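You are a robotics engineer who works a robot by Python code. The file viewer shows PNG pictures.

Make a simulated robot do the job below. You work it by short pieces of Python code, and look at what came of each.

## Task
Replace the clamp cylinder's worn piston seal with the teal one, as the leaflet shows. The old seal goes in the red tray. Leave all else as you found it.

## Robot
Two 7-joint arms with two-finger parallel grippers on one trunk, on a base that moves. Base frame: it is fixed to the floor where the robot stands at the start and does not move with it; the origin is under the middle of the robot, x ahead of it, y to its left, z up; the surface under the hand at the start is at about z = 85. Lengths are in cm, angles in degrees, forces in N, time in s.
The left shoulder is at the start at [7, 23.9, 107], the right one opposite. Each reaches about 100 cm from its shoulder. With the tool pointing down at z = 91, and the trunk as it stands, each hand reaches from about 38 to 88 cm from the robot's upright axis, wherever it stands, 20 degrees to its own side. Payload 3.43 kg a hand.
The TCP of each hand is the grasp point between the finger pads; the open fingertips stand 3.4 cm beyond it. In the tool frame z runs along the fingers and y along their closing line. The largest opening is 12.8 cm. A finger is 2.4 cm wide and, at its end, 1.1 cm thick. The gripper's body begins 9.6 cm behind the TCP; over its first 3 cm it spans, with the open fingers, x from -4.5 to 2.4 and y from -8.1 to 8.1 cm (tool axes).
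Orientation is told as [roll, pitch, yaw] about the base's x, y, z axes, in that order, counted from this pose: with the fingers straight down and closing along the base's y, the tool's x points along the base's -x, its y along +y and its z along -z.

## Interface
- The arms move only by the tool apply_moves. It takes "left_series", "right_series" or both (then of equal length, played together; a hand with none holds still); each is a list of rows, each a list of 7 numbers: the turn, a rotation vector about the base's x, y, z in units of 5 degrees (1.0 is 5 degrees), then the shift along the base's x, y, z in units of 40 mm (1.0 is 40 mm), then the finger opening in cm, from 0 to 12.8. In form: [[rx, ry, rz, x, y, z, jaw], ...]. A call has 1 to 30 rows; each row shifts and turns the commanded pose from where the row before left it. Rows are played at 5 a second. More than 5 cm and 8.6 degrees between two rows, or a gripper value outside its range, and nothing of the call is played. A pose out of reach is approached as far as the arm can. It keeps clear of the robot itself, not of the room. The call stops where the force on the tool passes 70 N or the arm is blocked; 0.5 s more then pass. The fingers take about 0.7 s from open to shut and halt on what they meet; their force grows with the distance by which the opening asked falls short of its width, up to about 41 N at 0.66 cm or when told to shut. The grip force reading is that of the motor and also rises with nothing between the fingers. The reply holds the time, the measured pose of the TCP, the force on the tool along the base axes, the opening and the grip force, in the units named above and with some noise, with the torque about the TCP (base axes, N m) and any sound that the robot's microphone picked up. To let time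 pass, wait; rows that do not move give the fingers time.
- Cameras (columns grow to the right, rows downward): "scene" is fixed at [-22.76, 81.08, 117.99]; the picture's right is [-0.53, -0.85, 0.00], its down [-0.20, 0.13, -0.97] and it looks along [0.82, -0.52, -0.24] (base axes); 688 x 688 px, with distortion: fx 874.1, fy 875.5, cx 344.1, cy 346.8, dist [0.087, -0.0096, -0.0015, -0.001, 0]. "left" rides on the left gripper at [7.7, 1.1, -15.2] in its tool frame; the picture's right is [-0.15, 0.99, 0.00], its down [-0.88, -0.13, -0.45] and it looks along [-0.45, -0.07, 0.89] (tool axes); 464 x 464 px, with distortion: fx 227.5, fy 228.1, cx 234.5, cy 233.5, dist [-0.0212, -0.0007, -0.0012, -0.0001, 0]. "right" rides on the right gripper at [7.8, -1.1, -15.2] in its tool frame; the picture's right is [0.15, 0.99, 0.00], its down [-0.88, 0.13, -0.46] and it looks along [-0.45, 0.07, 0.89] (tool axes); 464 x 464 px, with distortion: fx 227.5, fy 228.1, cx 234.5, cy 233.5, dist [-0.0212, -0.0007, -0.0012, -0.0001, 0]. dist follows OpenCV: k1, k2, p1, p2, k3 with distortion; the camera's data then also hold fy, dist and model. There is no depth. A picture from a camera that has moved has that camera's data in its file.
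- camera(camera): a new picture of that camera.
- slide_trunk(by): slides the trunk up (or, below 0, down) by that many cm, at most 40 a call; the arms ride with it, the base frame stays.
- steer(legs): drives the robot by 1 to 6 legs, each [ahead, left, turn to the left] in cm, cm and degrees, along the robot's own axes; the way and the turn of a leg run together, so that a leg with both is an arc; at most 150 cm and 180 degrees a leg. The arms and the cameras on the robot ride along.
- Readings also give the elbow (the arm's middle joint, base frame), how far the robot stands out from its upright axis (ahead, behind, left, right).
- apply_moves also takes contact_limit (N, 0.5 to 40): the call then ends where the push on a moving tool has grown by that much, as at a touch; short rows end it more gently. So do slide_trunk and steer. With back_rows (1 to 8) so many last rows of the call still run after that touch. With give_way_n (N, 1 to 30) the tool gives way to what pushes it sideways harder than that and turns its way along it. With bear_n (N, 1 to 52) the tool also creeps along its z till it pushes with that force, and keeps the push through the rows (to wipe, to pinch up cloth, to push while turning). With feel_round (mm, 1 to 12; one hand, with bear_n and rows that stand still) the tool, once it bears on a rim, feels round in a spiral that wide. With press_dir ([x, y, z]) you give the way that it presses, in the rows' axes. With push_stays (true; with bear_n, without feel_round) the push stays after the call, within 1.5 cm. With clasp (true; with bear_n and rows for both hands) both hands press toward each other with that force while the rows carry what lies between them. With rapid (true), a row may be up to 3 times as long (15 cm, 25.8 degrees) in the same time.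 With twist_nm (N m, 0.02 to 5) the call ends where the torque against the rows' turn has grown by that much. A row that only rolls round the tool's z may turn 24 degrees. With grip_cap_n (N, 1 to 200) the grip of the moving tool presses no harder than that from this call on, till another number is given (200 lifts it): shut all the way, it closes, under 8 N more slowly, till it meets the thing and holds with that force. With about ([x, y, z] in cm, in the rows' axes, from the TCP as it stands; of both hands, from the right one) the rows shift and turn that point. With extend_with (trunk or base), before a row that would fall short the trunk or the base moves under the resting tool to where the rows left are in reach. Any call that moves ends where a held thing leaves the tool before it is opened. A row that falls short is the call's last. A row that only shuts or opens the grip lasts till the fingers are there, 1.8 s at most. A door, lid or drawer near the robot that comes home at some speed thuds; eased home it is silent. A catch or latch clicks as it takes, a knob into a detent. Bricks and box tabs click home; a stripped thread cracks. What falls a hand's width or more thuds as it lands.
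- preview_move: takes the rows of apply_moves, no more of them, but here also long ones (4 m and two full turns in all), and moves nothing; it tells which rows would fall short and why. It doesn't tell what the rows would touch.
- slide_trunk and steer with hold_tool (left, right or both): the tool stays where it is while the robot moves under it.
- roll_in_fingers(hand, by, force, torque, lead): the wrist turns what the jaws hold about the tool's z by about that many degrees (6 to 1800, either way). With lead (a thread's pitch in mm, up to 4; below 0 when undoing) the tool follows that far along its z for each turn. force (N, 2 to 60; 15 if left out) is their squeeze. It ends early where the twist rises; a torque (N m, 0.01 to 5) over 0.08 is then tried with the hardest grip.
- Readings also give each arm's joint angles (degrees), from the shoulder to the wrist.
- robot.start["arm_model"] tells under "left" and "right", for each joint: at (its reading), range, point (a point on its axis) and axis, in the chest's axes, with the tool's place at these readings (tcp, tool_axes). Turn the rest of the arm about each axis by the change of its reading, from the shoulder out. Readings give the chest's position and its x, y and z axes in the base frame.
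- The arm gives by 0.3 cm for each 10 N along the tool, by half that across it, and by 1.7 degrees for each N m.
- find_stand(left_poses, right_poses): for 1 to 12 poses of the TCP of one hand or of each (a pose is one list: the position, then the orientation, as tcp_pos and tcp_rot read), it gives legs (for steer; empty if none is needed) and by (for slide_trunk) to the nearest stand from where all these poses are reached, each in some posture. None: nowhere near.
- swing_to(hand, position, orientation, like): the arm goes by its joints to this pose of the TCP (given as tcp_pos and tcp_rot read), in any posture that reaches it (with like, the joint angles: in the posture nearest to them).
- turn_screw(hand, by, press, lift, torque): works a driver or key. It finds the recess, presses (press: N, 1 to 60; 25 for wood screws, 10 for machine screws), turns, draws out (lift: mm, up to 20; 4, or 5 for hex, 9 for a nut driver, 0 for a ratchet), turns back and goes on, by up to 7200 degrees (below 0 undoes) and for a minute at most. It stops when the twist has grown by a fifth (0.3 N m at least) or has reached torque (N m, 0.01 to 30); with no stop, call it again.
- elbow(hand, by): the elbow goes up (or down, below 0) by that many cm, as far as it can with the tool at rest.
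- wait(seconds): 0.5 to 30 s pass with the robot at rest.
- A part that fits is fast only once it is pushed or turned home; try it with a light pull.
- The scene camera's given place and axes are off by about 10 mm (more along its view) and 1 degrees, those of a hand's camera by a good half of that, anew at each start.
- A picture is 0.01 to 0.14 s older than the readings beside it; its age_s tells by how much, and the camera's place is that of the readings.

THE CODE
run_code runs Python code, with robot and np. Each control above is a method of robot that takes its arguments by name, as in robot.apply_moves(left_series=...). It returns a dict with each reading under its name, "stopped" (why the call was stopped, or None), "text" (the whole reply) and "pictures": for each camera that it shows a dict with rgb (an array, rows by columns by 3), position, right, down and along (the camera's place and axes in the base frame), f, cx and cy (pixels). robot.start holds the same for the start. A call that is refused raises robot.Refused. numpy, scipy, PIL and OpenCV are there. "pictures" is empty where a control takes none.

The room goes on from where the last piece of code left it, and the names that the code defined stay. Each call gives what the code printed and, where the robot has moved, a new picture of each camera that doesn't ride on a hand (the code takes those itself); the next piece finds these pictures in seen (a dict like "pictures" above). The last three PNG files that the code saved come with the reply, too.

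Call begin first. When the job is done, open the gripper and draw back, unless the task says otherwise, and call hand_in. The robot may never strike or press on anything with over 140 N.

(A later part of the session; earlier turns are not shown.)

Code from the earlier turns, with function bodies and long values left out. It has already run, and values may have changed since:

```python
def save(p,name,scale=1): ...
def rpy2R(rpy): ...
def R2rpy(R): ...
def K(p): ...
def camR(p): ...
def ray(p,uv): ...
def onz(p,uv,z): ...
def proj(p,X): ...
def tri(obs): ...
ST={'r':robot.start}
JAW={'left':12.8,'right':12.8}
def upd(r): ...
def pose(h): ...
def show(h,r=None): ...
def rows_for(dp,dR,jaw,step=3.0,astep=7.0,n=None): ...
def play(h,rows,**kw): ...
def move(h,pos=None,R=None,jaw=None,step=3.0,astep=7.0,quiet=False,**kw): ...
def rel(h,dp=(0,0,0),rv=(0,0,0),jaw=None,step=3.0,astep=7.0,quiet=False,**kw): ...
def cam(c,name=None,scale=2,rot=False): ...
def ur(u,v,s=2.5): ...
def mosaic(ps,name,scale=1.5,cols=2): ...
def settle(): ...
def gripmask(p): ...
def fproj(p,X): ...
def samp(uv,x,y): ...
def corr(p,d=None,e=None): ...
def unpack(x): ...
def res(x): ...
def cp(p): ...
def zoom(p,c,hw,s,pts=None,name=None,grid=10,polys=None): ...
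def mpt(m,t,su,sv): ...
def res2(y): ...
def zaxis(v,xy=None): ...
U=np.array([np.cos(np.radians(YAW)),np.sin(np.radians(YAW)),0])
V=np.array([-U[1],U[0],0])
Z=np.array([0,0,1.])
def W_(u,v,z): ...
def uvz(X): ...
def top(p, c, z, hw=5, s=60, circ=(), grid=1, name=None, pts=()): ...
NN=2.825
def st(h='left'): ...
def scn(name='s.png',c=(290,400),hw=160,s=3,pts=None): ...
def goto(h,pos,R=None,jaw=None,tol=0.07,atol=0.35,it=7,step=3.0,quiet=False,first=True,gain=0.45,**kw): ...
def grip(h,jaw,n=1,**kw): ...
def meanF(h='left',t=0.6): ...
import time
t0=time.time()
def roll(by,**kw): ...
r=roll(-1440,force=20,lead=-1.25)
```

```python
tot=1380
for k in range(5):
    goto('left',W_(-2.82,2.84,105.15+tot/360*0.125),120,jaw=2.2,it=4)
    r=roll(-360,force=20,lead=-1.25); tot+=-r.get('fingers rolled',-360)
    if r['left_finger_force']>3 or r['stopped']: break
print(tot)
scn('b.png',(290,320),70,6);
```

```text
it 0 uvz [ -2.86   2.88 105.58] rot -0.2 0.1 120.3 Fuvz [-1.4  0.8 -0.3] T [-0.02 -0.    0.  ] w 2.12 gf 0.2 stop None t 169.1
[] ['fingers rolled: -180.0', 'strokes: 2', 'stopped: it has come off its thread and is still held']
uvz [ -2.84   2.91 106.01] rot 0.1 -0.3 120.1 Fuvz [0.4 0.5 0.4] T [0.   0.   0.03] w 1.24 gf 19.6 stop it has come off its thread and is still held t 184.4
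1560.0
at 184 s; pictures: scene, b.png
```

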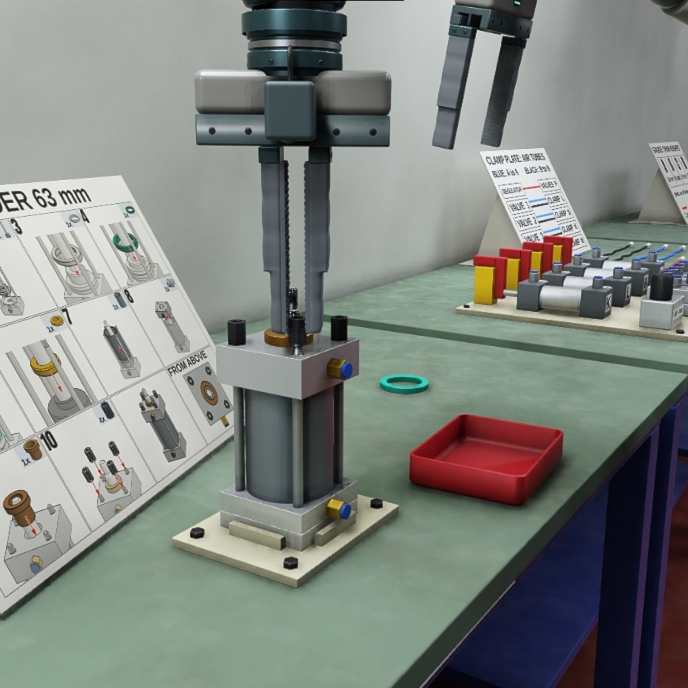

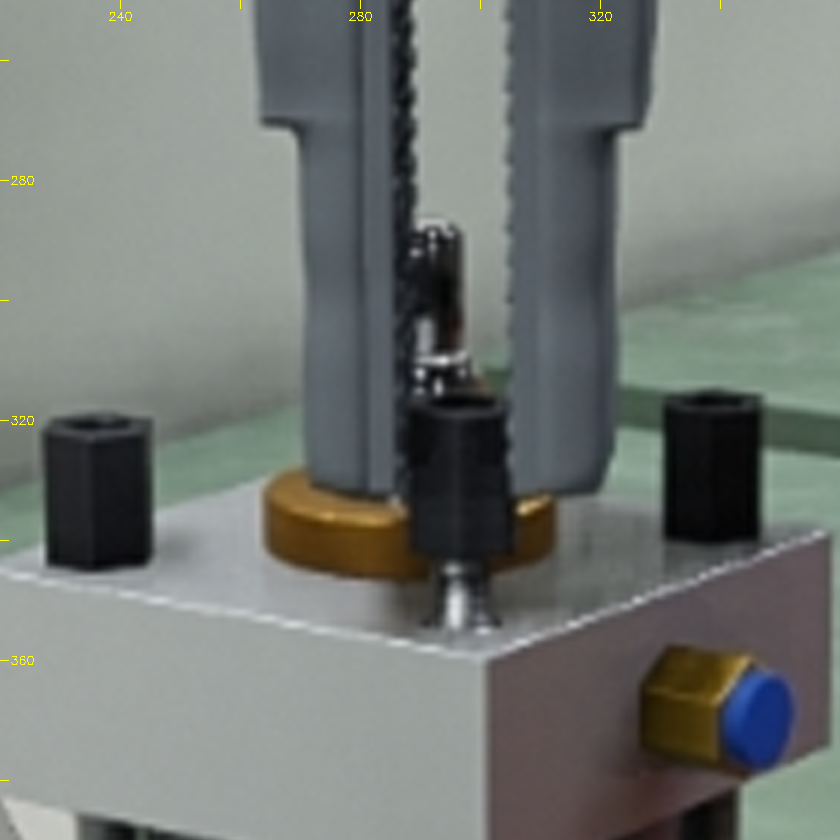

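```python
JAW['left']=0
rel('left',(0,0,2),step=0.5,quiet=True);st()
rel('left',(0,0,5),quiet=True)
scn('a.png',(290,290),70,6)
goto('left',W_(-2.8,-6,113),0,it=0)
goto('left',W_(1,-17,113),0,it=0)
goto('left',W_(1,-17,90.6),0)
p=cam('left');zoom(p,(238,205),40,10,name='b.png')
def down(d,lim=2.5,step=0.15,h='left',**kw):
    r=rel(h,(0,0,-d),step=step,quiet=True,contact_limit=lim,**kw)
    if not r['stopped']: st(h)
    return r
r=down(1.8); print(meanF()); st()
scn('c.png',(370,390),70,6);
```

```text
uvz [ -2.66   2.91 108.03] rot 0.2 -0.3 120.1 Fuvz [-0.3  0.  -0.6] T [-0.   -0.03 -0.01] w 1.2 gf 40.7 stop None t 185.8
it 0 uvz [ -2.92  -6.06 112.97] rot -0.4 -0.1 0.1 Fuvz [-0.5 -0.3  0.5] T [-0.03  0.03 -0.02] w 1.2 gf 40.9 stop None t 191.0
it 0 uvz [  0.88 -17.05 113.02] rot -0.1 0.4 0.2 Fuvz [ 0.5 -0.4 -0.5] T [-0.01  0.04 -0.01] w 1.2 gf 41.2 stop None t 192.4
it 1 uvz [  1.01 -16.99  90.58] rot 0.1 -0.1 0.2 Fuvz [ 0.7 -0.3  0.3] T [-0.   -0.01  0.01] w 1.2 gf 40.4 stop None t 195.2
left pos [42.71, 32.84, 89.36] rot [0.1, -0.2, 24.7] F [-0.3, -1.2, -0.3] T [0.01, 0.03, 0.04] w 1.2 gf 40.9 stop stopped in row 12 (left hand): the force on the tool changed by as much as was asked; the commanded pose now lies on the row's line, as far along as the tool got t 198.0
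[-0.49 -0.11  0.28]
uvz [  1.02 -17.    89.36] rot 0.0 -0.1 0.2 Fuvz [-0.9  1.   0.3] T [-0.04  0.02  0.  ] w 1.2 gf 41.0 stop None t 198.6
at 199 s; pictures: scene, a.png, b.png, c.png
```

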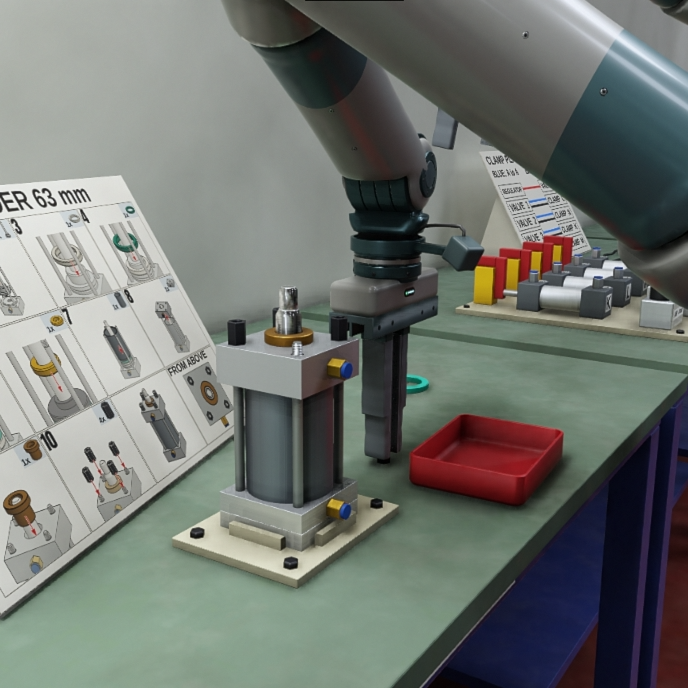

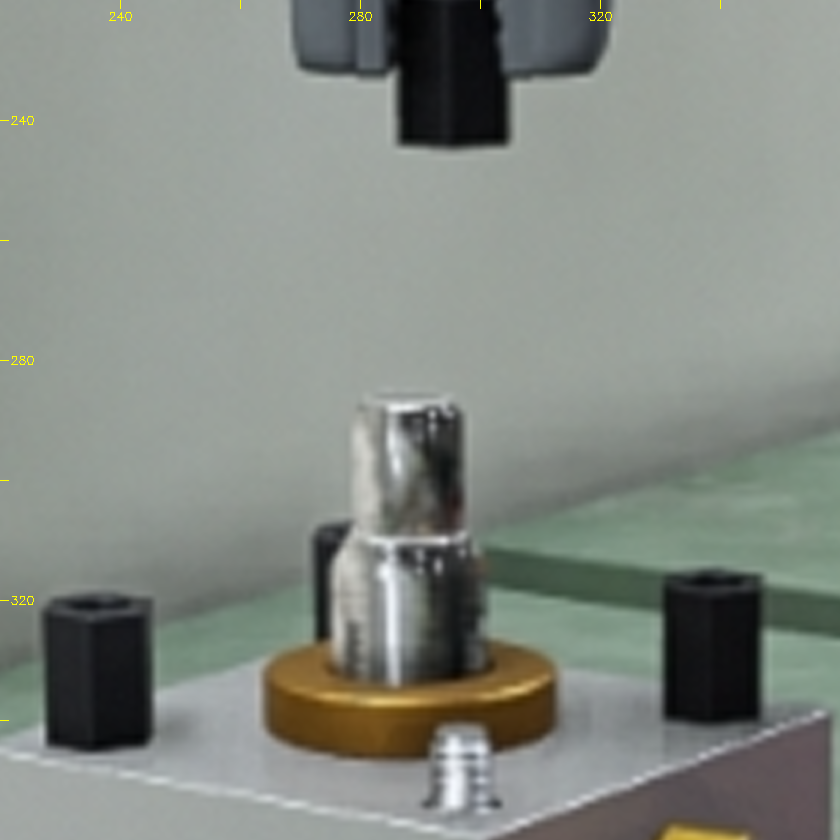

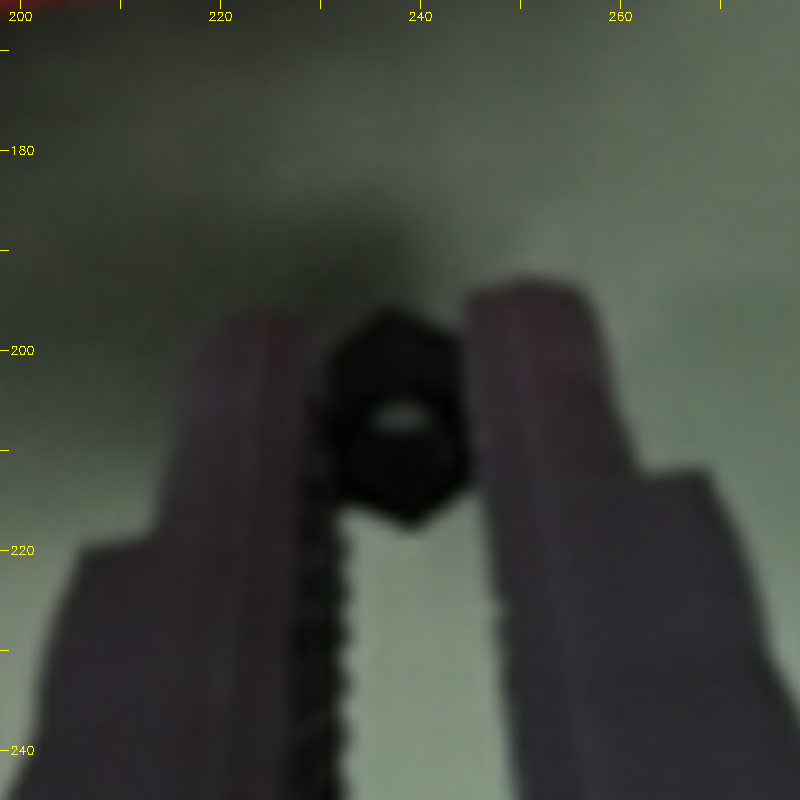

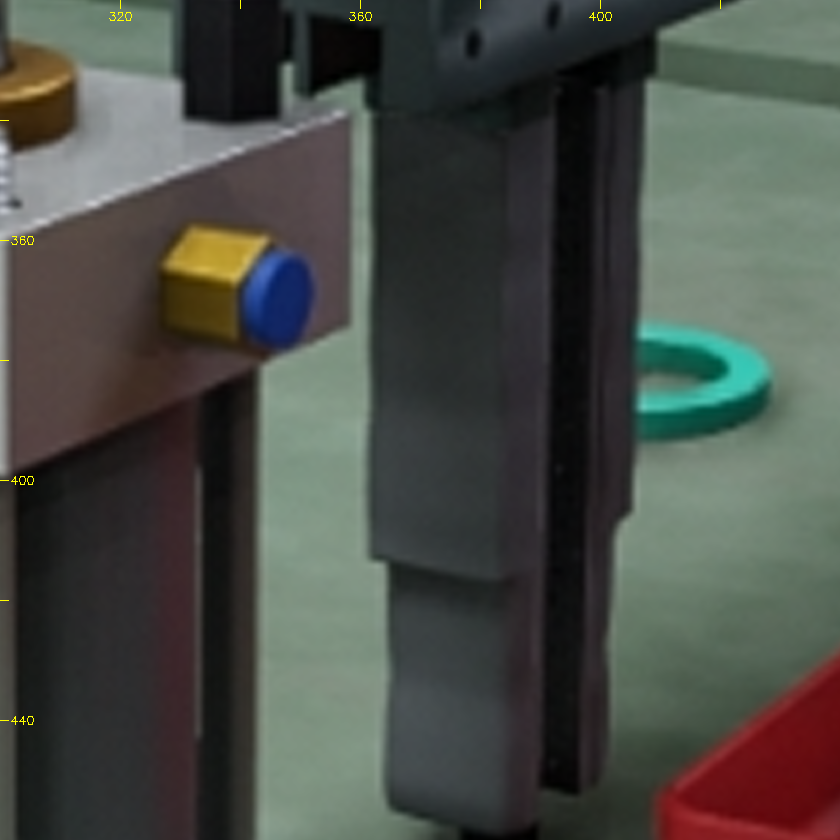

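```python
PLACED={}
def release(name,jaw,up=4):
    PLACED[name]=pose('left'); print(name,uvz(PLACED[name][0]))
    w=ST['r']['left_grip_width']
    play('left',[[0,0,0,0,0,0,j] for j in np.linspace(w+0.3,jaw,3)]); JAW['left']=jaw
    rel('left',(0,0,up),step=1.0,quiet=True)
release('nut-+',2.6)
p=cam('left');zoom(p,(238,195),40,10,name='a.png')
def nut_loosen(su,sv):
    u,v=su*NN,sv*NN
    p0=uvz(pose('left')[0]); goto('left',W_(p0[0],p0[1],111),0,it=0,quiet=True)
    goto('left',W_(u,v,111),0,jaw=2.4,it=0,quiet=True)
    goto('left',W_(u,v,107),0,quiet=True)
    goto('left',W_(u,v,105.15),0,contact_limit=6)
    if ST['r']['stopped']: return False
    grip('left',0,2,grip_cap_n=15)
    grip('left',0,2,grip_cap_n=200)
    T=[]
    for a in [2,2,2,6,8,8,8,8,8,8]:
        r=rel('left',(0,0,0.125*a/360),(0,0,a),quiet=True,twist_nm=1.0,astep=8.1); T.append(r['left_torque'][2])
        if r['stopped']: return False
    print(T); st()
    return True
def nut_undo(su,sv,yaw=60):
    u,v=su*NN,sv*NN; tot=60
    for k in range(6):
        if k: goto('left',W_(u,v,105.15+tot/360*0.125),yaw,jaw=2.2,it=4,quiet=True)
        r=roll(-360,force=20,lead=-1.25); tot+=-r.get('fingers rolled',-360)
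        if r['left_finger_force']>3 or r['stopped']: break
    print('total',tot)
    return r['left_finger_force']>3
ok=nut_loosen(1,-1)
if ok: ok=nut_undo(1,-1)
scn('b.png',(290,320),70,6);
```

```text
nut-+ [  1.02 -17.    89.36]
it 1 uvz [  2.79  -2.87 105.08] rot 0.0 -0.1 0.1 Fuvz [0.3 0.2 0.8] T [ 0.01 -0.02 -0.01] w 2.41 gf 0.1 stop None t 209.8
uvz [  2.77  -2.82 105.04] rot 0.3 0.2 0.2 Fuvz [0.2 2.3 1. ] T [ 0.09 -0.02  0.02] w 1.26 gf 13.0 stop None t 211.2
uvz [  2.77  -2.82 105.04] rot 0.3 0.2 0.2 Fuvz [-0.5  3.3  1.2] T [ 0.02 -0.02  0.  ] w 1.21 gf 39.5 stop None t 211.6
[-0.11, -0.14, -0.09, -0.09, -0.11, -0.06, -0.05, -0.07, -0.03, -0.02]
uvz [  2.81  -2.88 105.05] rot 0.2 -0.1 60.0 Fuvz [0.8 4.3 2.6] T [ 0.08 -0.04 -0.02] w 1.21 gf 39.7 stop None t 218.4
[] ['fingers rolled: -360.0', 'strokes: 3']
uvz [  2.88  -2.67 105.36] rot 0.2 0.0 59.9 Fuvz [-0.2 -0.8 -0.5] T [ 0.02 -0.01  0.02] w 2.14 gf 0.0 stop None t 247.5
[] ['fingers rolled: -360.0', 'strokes: 3']
uvz [  2.78  -2.77 105.66] rot 0.3 0.5 59.7 Fuvz [0.6 0.1 0.6] T [0.04 0.01 0.01] w 2.14 gf 0.1 stop None t 279.9
[] ['fingers rolled: -360.0', 'strokes: 3']
uvz [  2.81  -2.91 105.52] rot 0.1 -0.2 59.3 Fuvz [-0.1  0.2 -0.3] T [-0.01 -0.02 -0.01] w 2.14 gf 0.1 stop None t 310.6
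[] ['fingers rolled: -360.0', 'strokes: 3', 'stopped: it has come off its thread and is still held']
uvz [  2.82  -2.93 106.09] rot 0.1 -0.1 60.4 Fuvz [-1.2  0.5  0. ] T [ 0.02 -0.01 -0.02] w 1.29 gf 19.8 stop it has come off its thread and is still held t 340.0
total 1500.0
at 340 s; pictures: scene, a.png, b.png
```

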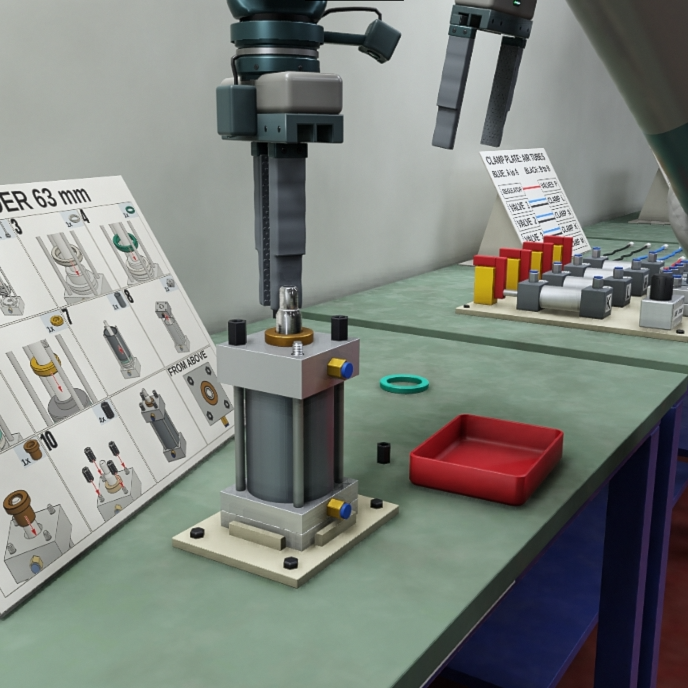

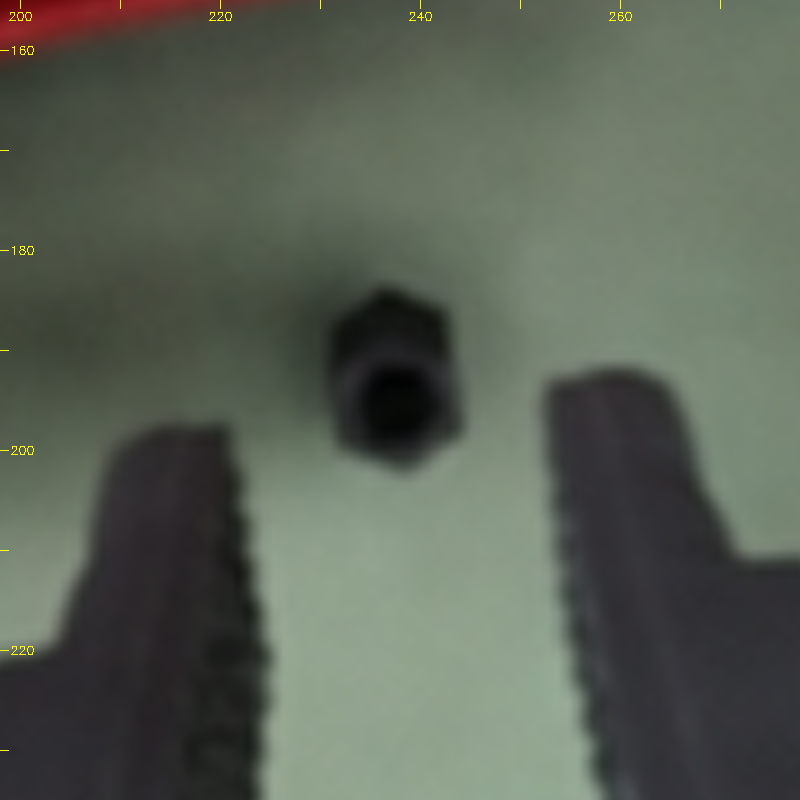

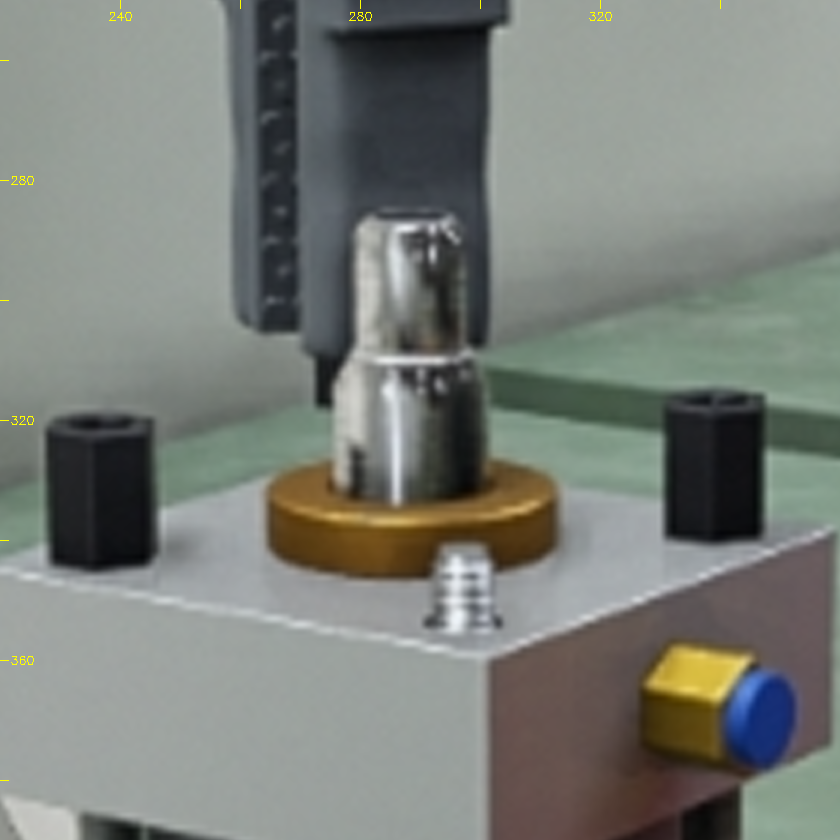

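```python
def nut_away(name,u,v):
    JAW['left']=0
    r=rel('left',(0,0,1.5),step=0.25,quiet=True,contact_limit=5);st()
    if r['stopped']: return False
    rel('left',(0,0,4),quiet=True)
    goto('left',W_(u,v,111.5),0,it=0,quiet=True)
    goto('left',W_(u,v,90.6),0)
    p=cam('left');NUTPIC[name]=p
    r=down(1.8)
    if not r['stopped'] or abs(pose('left')[0][2]-89.4)>0.4: return False
    release(name,2.6); return True
NUTPIC={}
ok=nut_away('nut+-',1,-22)
zoom(NUTPIC['nut+-'],(238,205),40,10,name='a.png')
if ok: ok=nut_loosen(-1,-1)
if ok: ok=nut_undo(-1,-1)
scn('b.png',(290,320),70,6);
```

```text
uvz [  2.96  -2.94 107.63] rot 0.1 -0.1 60.4 Fuvz [-0.4 -0.9 -0.3] T [ 0.   -0.01  0.  ] w 1.22 gf 41.8 stop None t 341.8
it 7 uvz [  1.1  -21.98  90.51] rot 0.0 0.2 0.1 Fuvz [-1.7 -0.8  0.4] T [ 0.   -0.01 -0.01] w 1.22 gf 40.5 stop None t 351.2
left pos [44.96, 28.32, 89.36] rot [0.0, 0.1, 24.7] F [0.5, -0.1, 0.8] T [-0.01, 0.0, -0.01] w 1.22 gf 40.9 stop stopped in row 11 (left hand): the force on the tool changed by as much as was asked; the commanded pose now lies on the row's line, as far along as the tool got t 353.9
nut+- [  1.17 -22.03  89.36]
it 4 uvz [ -2.82  -2.83 105.07] rot 0.0 0.0 -0.0 Fuvz [-0.4  0.1  0. ] T [ 0.02 -0.03 -0.01] w 2.39 gf 0.0 stop None t 367.6
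uvz [ -2.73  -2.94 105.13] rot 0.1 -0.1 -0.0 Fuvz [-1.1  1.3  0.9] T [ 0.07 -0.02  0.01] w 1.24 gf 13.5 stop None t 369.1
uvz [ -2.73  -2.94 105.13] rot 0.2 0.1 0.1 Fuvz [ 0.  -0.2 -0.1] T [ 0.   -0.04  0.  ] w 1.2 gf 39.8 stop None t 369.8
[-0.15, -0.17, -0.14, -0.1, -0.1, -0.11, -0.05, -0.11, -0.04, -0.08]
uvz [ -2.73  -2.88 105.14] rot 0.4 0.2 60.0 Fuvz [-3.7  0.5  0.8] T [ 0.   -0.02 -0.08] w 1.21 gf 39.2 stop None t 376.5
[] ['fingers rolled: -360.0', 'strokes: 3']
uvz [ -2.88  -2.82 105.35] rot 0.3 0.8 60.0 Fuvz [-0.5  0.7 -0.7] T [-0.01  0.04 -0.01] w 2.15 gf 0.0 stop None t 405.6
[] ['fingers rolled: -360.0', 'strokes: 3']
uvz [ -2.8   -2.74 105.34] rot 0.1 -0.5 60.1 Fuvz [0.4 0.7 0.6] T [ 0.01 -0.03 -0.02] w 2.15 gf 0.0 stop None t 436.8
[] ['fingers rolled: -360.0', 'strokes: 3']
uvz [ -2.78  -2.91 105.45] rot 0.2 0.4 60.4 Fuvz [-0.  -0.5  0.6] T [0.01 0.02 0.02] w 2.15 gf 0.0 stop None t 468.4
[] ['fingers rolled: -360.0', 'strokes: 3', 'stopped: it has come off its thread and is still held']
uvz [ -2.89  -2.74 106.07] rot -0.1 0.2 60.1 Fuvz [-0.1  0.2  0.2] T [0.02 0.01 0.05] w 1.22 gf 19.7 stop it has come off its thread and is still held t 499.0
total 1500.0
at 499 s; pictures: scene, a.png, b.png
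```

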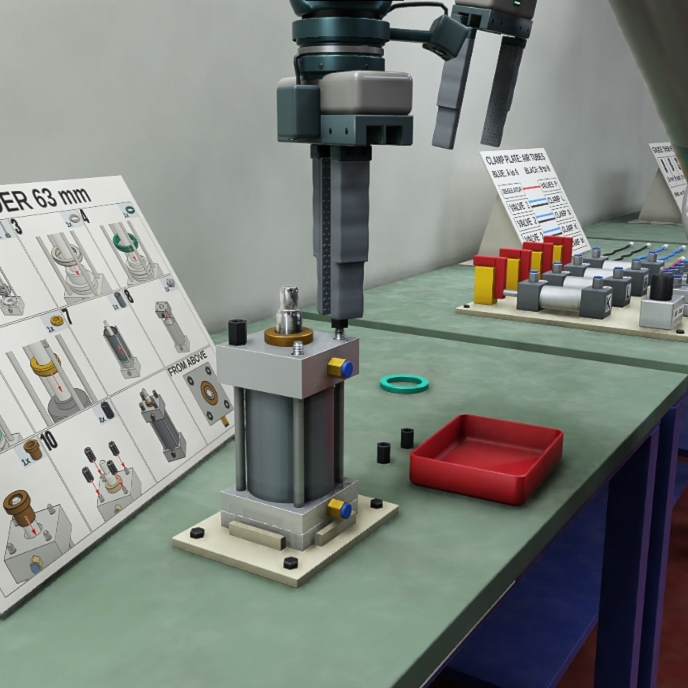

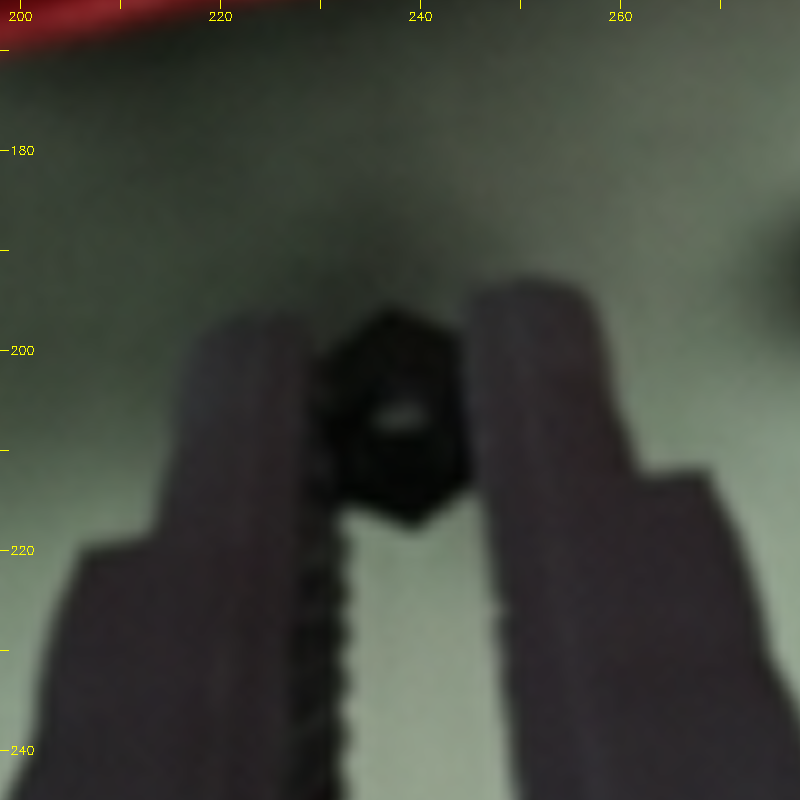

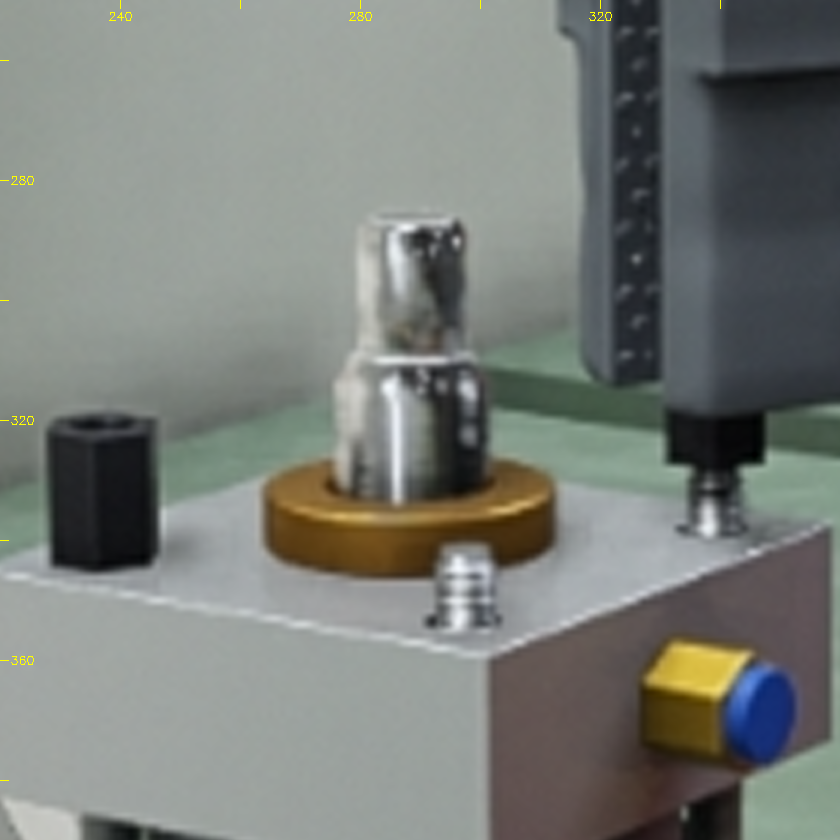

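```python
ok=nut_away('nut--',1,-27)
if ok: ok=nut_loosen(1,1)
if ok: ok=nut_undo(1,1)
scn('b.png',(290,320),70,6);
```

```text
uvz [ -2.79  -2.76 107.62] rot -0.1 0.3 60.1 Fuvz [ 0.2  0.5 -0.2] T [0.02 0.   0.01] w 1.21 gf 40.6 stop None t 500.8
it 1 uvz [  1.01 -27.03  90.51] rot -0.1 0.0 0.2 Fuvz [-0.8 -0.1 -0.6] T [-0.01 -0.02  0.01] w 1.21 gf 41.3 stop None t 506.9
left pos [46.83, 23.84, 89.23] rot [-0.1, 0.0, 24.8] F [-0.6, 0.5, 1.8] T [0.02, 0.01, 0.0] w 1.21 gf 41.0 stop stopped in row 12 (left hand): the force on the tool changed by as much as was asked; the commanded pose now lies on the row's line, as far along as the tool got t 509.7
nut-- [  1.   -26.88  89.23]
it 5 uvz [  2.88   2.86 105.13] rot -0.3 0.1 -0.0 Fuvz [-0.7 -0.8  0.1] T [0.01 0.05 0.02] w 2.42 gf 0.1 stop None t 522.7
uvz [  2.86   2.81 105.14] rot -0.2 -0.2 -0.0 Fuvz [ 2.6 -0.   0.1] T [0.07 0.   0.04] w 1.26 gf 13.5 stop None t 524.1
uvz [  2.86   2.81 105.14] rot -0.3 -0.3 0.2 Fuvz [2.4 0.1 0.9] T [-0.01 -0.02  0.  ] w 1.22 gf 39.4 stop None t 524.8
[-0.09, -0.04, -0.05, -0.07, -0.1, -0.04, -0.06, -0.07, -0.02, -0.04]
uvz [  2.83   2.85 105.16] rot 0.1 -0.2 59.9 Fuvz [-1.7  1.9  1. ] T [ 0.02 -0.05 -0.04] w 1.23 gf 39.8 stop None t 531.8
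[] ['fingers rolled: -360.0', 'strokes: 3']
uvz [  2.76   2.91 105.2 ] rot 0.3 -0.4 60.2 Fuvz [ 0.9 -0.2 -0.4] T [ 0.04 -0.02  0.03] w 2.13 gf 0.0 stop None t 561.8
[] ['fingers rolled: -360.0', 'strokes: 3']
uvz [  2.8    2.72 105.54] rot 0.3 0.3 60.0 Fuvz [-0.1  0.5  0.2] T [ 0.01 -0.    0.01] w 2.13 gf 0.1 stop None t 594.5
[] ['fingers rolled: -360.0', 'strokes: 3']
uvz [  2.84   2.79 105.48] rot 0.4 -0.1 60.6 Fuvz [-0.2  0.7  1.2] T [ 0.01 -0.02  0.01] w 2.13 gf 0.0 stop None t 626.6
[] ['fingers rolled: -360.0', 'strokes: 3', 'stopped: it has come off its thread and is still held']
uvz [  2.71   2.68 106.11] rot 0.5 0.1 59.5 Fuvz [-0.2 -0.  -0.6] T [-0.01 -0.02  0.  ] w 1.24 gf 19.6 stop it has come off its thread and is still held t 657.8
total 1500.0
at 658 s; pictures: scene, b.png
```

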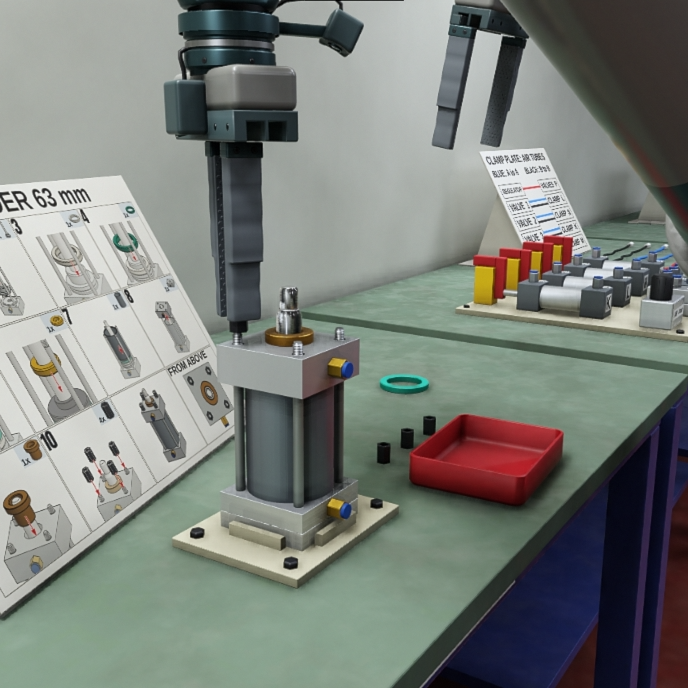

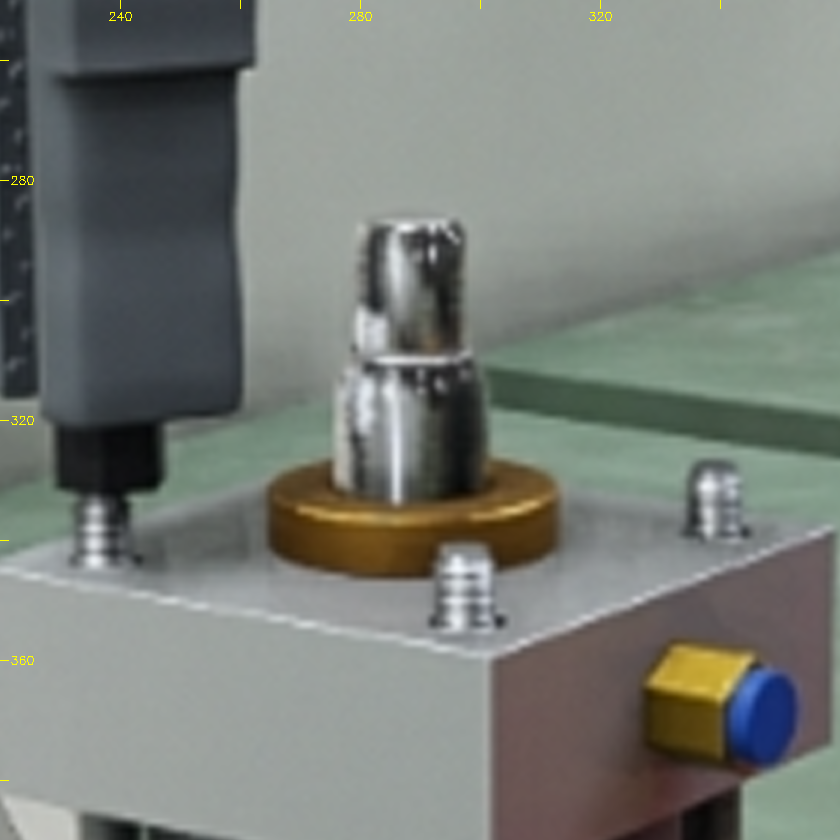

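```python
ok=nut_away('nut++',1,-32)
goto('left',W_(1,-32,111),0,it=0,quiet=True)
goto('left',W_(7.6,-1,113),0,jaw=12.8,it=0,quiet=True); settle()
PT1=cam('left'); top(PT1,(0,0),101.5,5,80,[(0,0,1.9),(0,0,1.0)]+[(a*NN,b*NN,0.4) for a in(-1,1) for b in(-1,1)],name='a.png')
goto('left',W_(0,0,111),0,jaw=5.0,it=0,quiet=True)
goto('left',W_(0,0,105.2),0)
r=down(1.3,lim=3)
st()
scn('b.png',(290,320),70,6);
```

```text
uvz [  2.82   2.71 107.78] rot 0.5 0.3 59.6 Fuvz [0.5 0.8 0.7] T [-0.03 -0.01 -0.01] w 1.2 gf 41.6 stop None t 659.6
it 3 uvz [  0.99 -31.98  90.51] rot 0.2 -0.1 -0.0 Fuvz [ 0.1 -0.4 -0.3] T [0.02 0.02 0.  ] w 1.2 gf 41.8 stop None t 667.0
left pos [49.24, 19.18, 89.48] rot [0.2, -0.3, 24.3] F [0.2, -0.3, 0.3] T [0.01, -0.01, 0.01] w 1.2 gf 41.2 stop stopped in row 10 (left hand): the force on the tool changed by as much as was asked; the commanded pose now lies on the row's line, as far along as the tool got t 669.5
nut++ [  1.25 -32.12  89.48]
it 2 uvz [  0.01  -0.01 105.23] rot -0.1 -0.1 0.1 Fuvz [-0.8 -0.3 -0.5] T [-0.    0.01  0.04] w 5.01 gf 0.0 stop None t 680.4
left pos [34.66, 47.97, 104.12] rot [0.0, -0.1, 24.7] F [0.1, 1.2, 0.8] T [0.06, 0.0, -0.02] w 5.01 gf 0.2 stop stopped in row 9 (left hand): the force on the tool changed by as much as was asked; the commanded pose now lies on the row's line, as far along as the tool got t 682.9
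uvz [ -0.     0.12 104.12] rot 0.0 -0.1 0.1 Fuvz [0.6 1.  0.8] T [ 0.05 -0.03 -0.02] w 5.01 gf 0.2 stop stopped in row 9 (left hand): the force on the tool changed by as much as was asked; the commanded pose now lies on the row's line, as far along as the tool got t 682.9
at 683 s; pictures: scene, a.png, b.png
```

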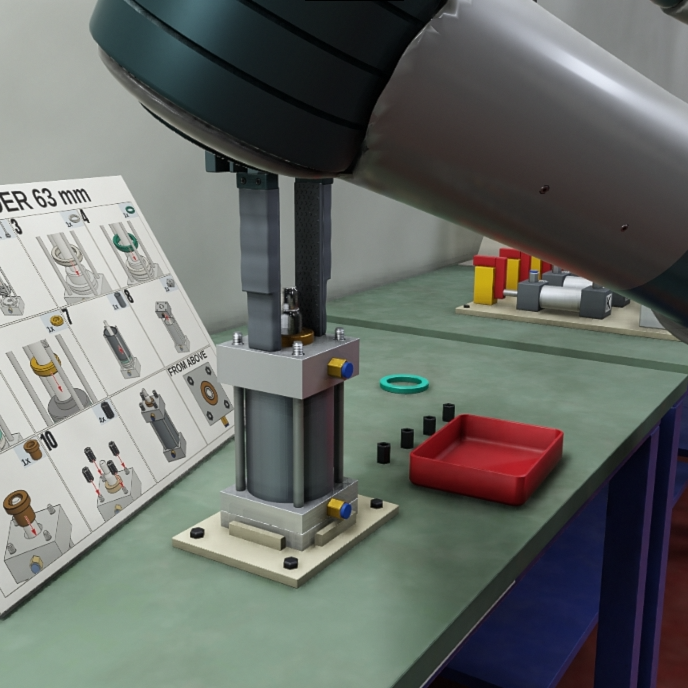

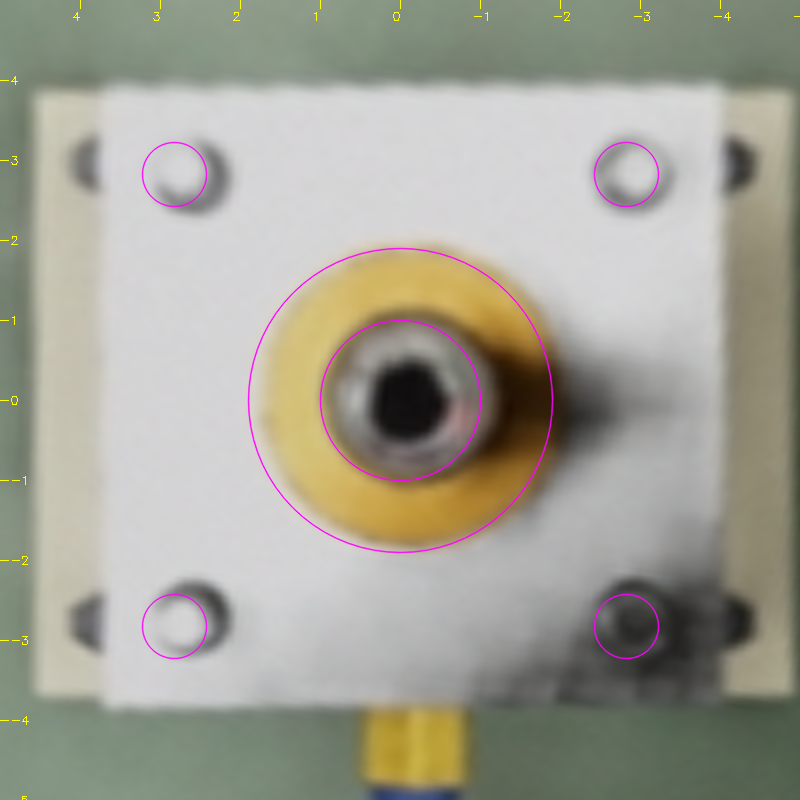

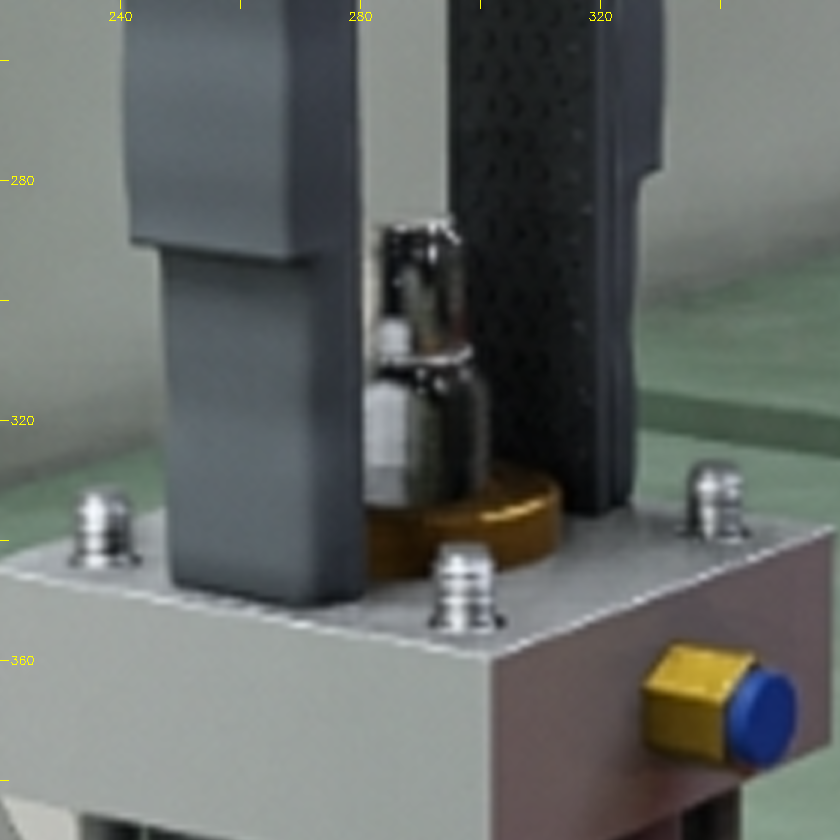

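```python
print(ST['r']['left_elbow'])
rel('left',(0,0,0.6),quiet=True)
r=upd(robot.elbow(hand='left',by=10));print(r['left_elbow']);st()
goto('left',W_(0.03,-0.08,104.27),0,contact_limit=6)
grip('left',0,3,grip_cap_n=20); print(meanF())
GOT={'bush':pose('left')}
def lift(d,u=None,v=None,seg=1.0,lim=8,step=0.25,yaw=0):
    p0=uvz(pose('left')[0]); u=p0[0] if u is None else u; v=p0[1] if v is None else v
    z1=p0[2]+d
    while True:
        p=uvz(pose('left')[0]); dz=min(seg,z1-p[2])
        if dz<0.15: return ST['r']
        r=rel('left',0.4*((u-p[0])*U+(v-p[1])*V)+dz*Z,step=step,quiet=True,contact_limit=lim); st()
        if r['stopped']: return r
r=lift(4)
scn('b.png',(290,300),80,5);
```

```text
[5.86, 64.23, 120.98]
[2.64, 58.71, 131.57]
uvz [  0.09   0.14 104.74] rot -0.1 0.3 0.1 Fuvz [-0.6 -0.2 -1. ] T [-0.02  0.03 -0.02] w 5.01 gf 0.2 stop None t 685.1
it 3 uvz [  0.06  -0.13 104.34] rot 0.1 0.0 0.1 Fuvz [-0.  -0.5  0.1] T [ 0.01 -0.03  0.  ] w 5.01 gf 0.1 stop None t 687.8
uvz [  0.05  -0.1  104.33] rot 0.1 0.1 0.1 Fuvz [-0.5  0.3  0.4] T [-0.02 -0.02 -0.01] w 3.74 gf 19.9 stop None t 689.1
[0.34 0.59 0.71]
uvz [  0.07   0.02 105.29] rot 0.1 0.3 -0.0 Fuvz [-0.4 -0.6 -0.6] T [ 0.01 -0.   -0.02] w 3.74 gf 19.8 stop None t 691.0
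uvz [  0.09  -0.15 106.26] rot 0.1 0.2 -0.0 Fuvz [-0.8 -0.5 -0.9] T [-0.02 -0.   -0.01] w 3.74 gf 20.0 stop None t 692.5
uvz [ -0.01  -0.17 107.28] rot 0.2 0.2 -0.0 Fuvz [ 0.3  1.3 -1.4] T [ 0.08 -0.02  0.02] w 3.74 gf 19.8 stop None t 694.0
uvz [  0.13  -0.04 108.23] rot 0.2 0.3 -0.0 Fuvz [-1.   0.9 -0.4] T [ 0.05  0.03 -0.02] w 3.74 gf 19.9 stop None t 695.4
at 695 s; pictures: scene, b.png
```

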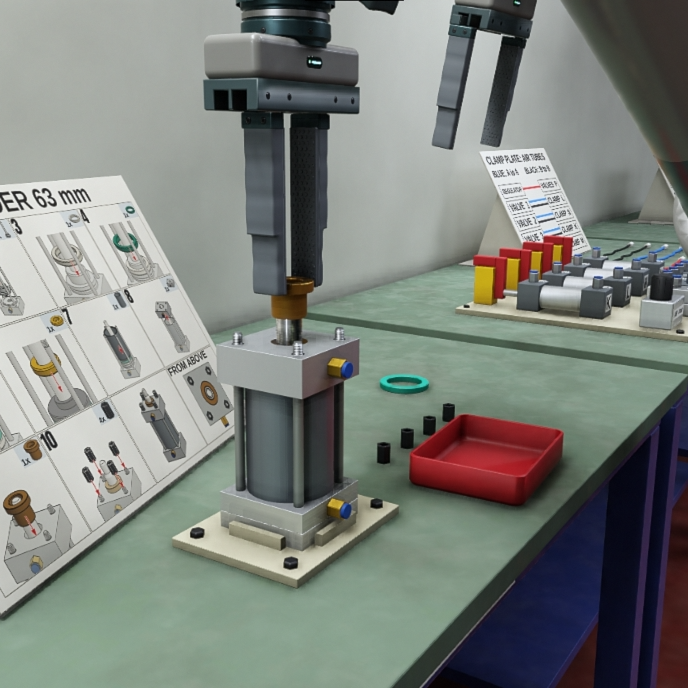

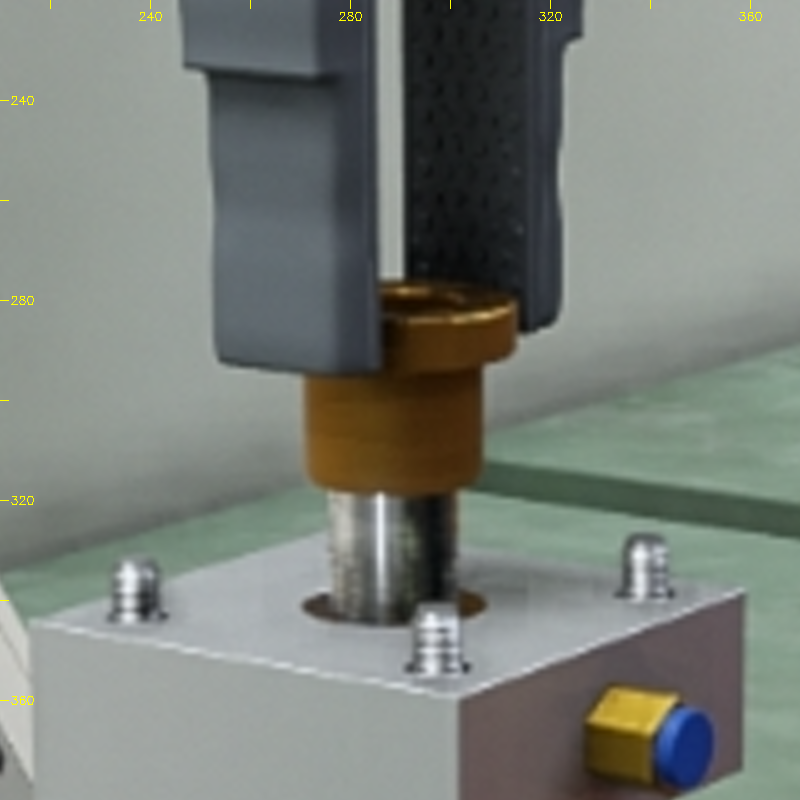

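```python
r=lift(3.5,0.05,-0.08,seg=1.75)
rel('left',(0,0,2),quiet=True)
scn('a.png',(290,280),90,5)
HELD={'bush':cam('left')}
goto('left',W_(8,-19,113.5),0,it=0,quiet=True)
goto('left',W_(8,-19,91.8),0)
r=down(1.8)
if r['stopped']: release('bush',5.2)
scn('b.png',(340,400),90,5);
zoom(HELD['bush'],(238,200),50,8,name='c.png');
```

```text
uvz [  0.01   0.11 109.94] rot 0.1 0.2 -0.0 Fuvz [ 0.4  0.  -0.7] T [-0.04 -0.01  0.  ] w 3.74 gf 20.1 stop None t 697.5
uvz [  0.15  -0.29 111.69] rot 0.1 0.3 -0.0 Fuvz [-0.2  0.3 -1.1] T [-0.03  0.01  0.03] w 3.74 gf 20.2 stop None t 699.5
it 4 uvz [  8.01 -18.99  91.82] rot -0.2 -0.2 0.2 Fuvz [ 0.1  0.5 -0.3] T [-0.    0.02  0.03] w 3.74 gf 20.0 stop None t 707.0
left pos [49.82, 33.95, 90.54] rot [-0.1, -0.1, 24.8] F [-1.0, -0.2, 1.0] T [0.02, 0.06, 0.0] w 3.74 gf 19.7 stop stopped in row 12 (left hand): the force on the tool changed by as much as was asked; the commanded pose now lies on the row's line, as far along as the tool got t 709.9
bush [  7.93 -18.94  90.54]
at 712 s; pictures: scene, a.png, b.png, c.png
```

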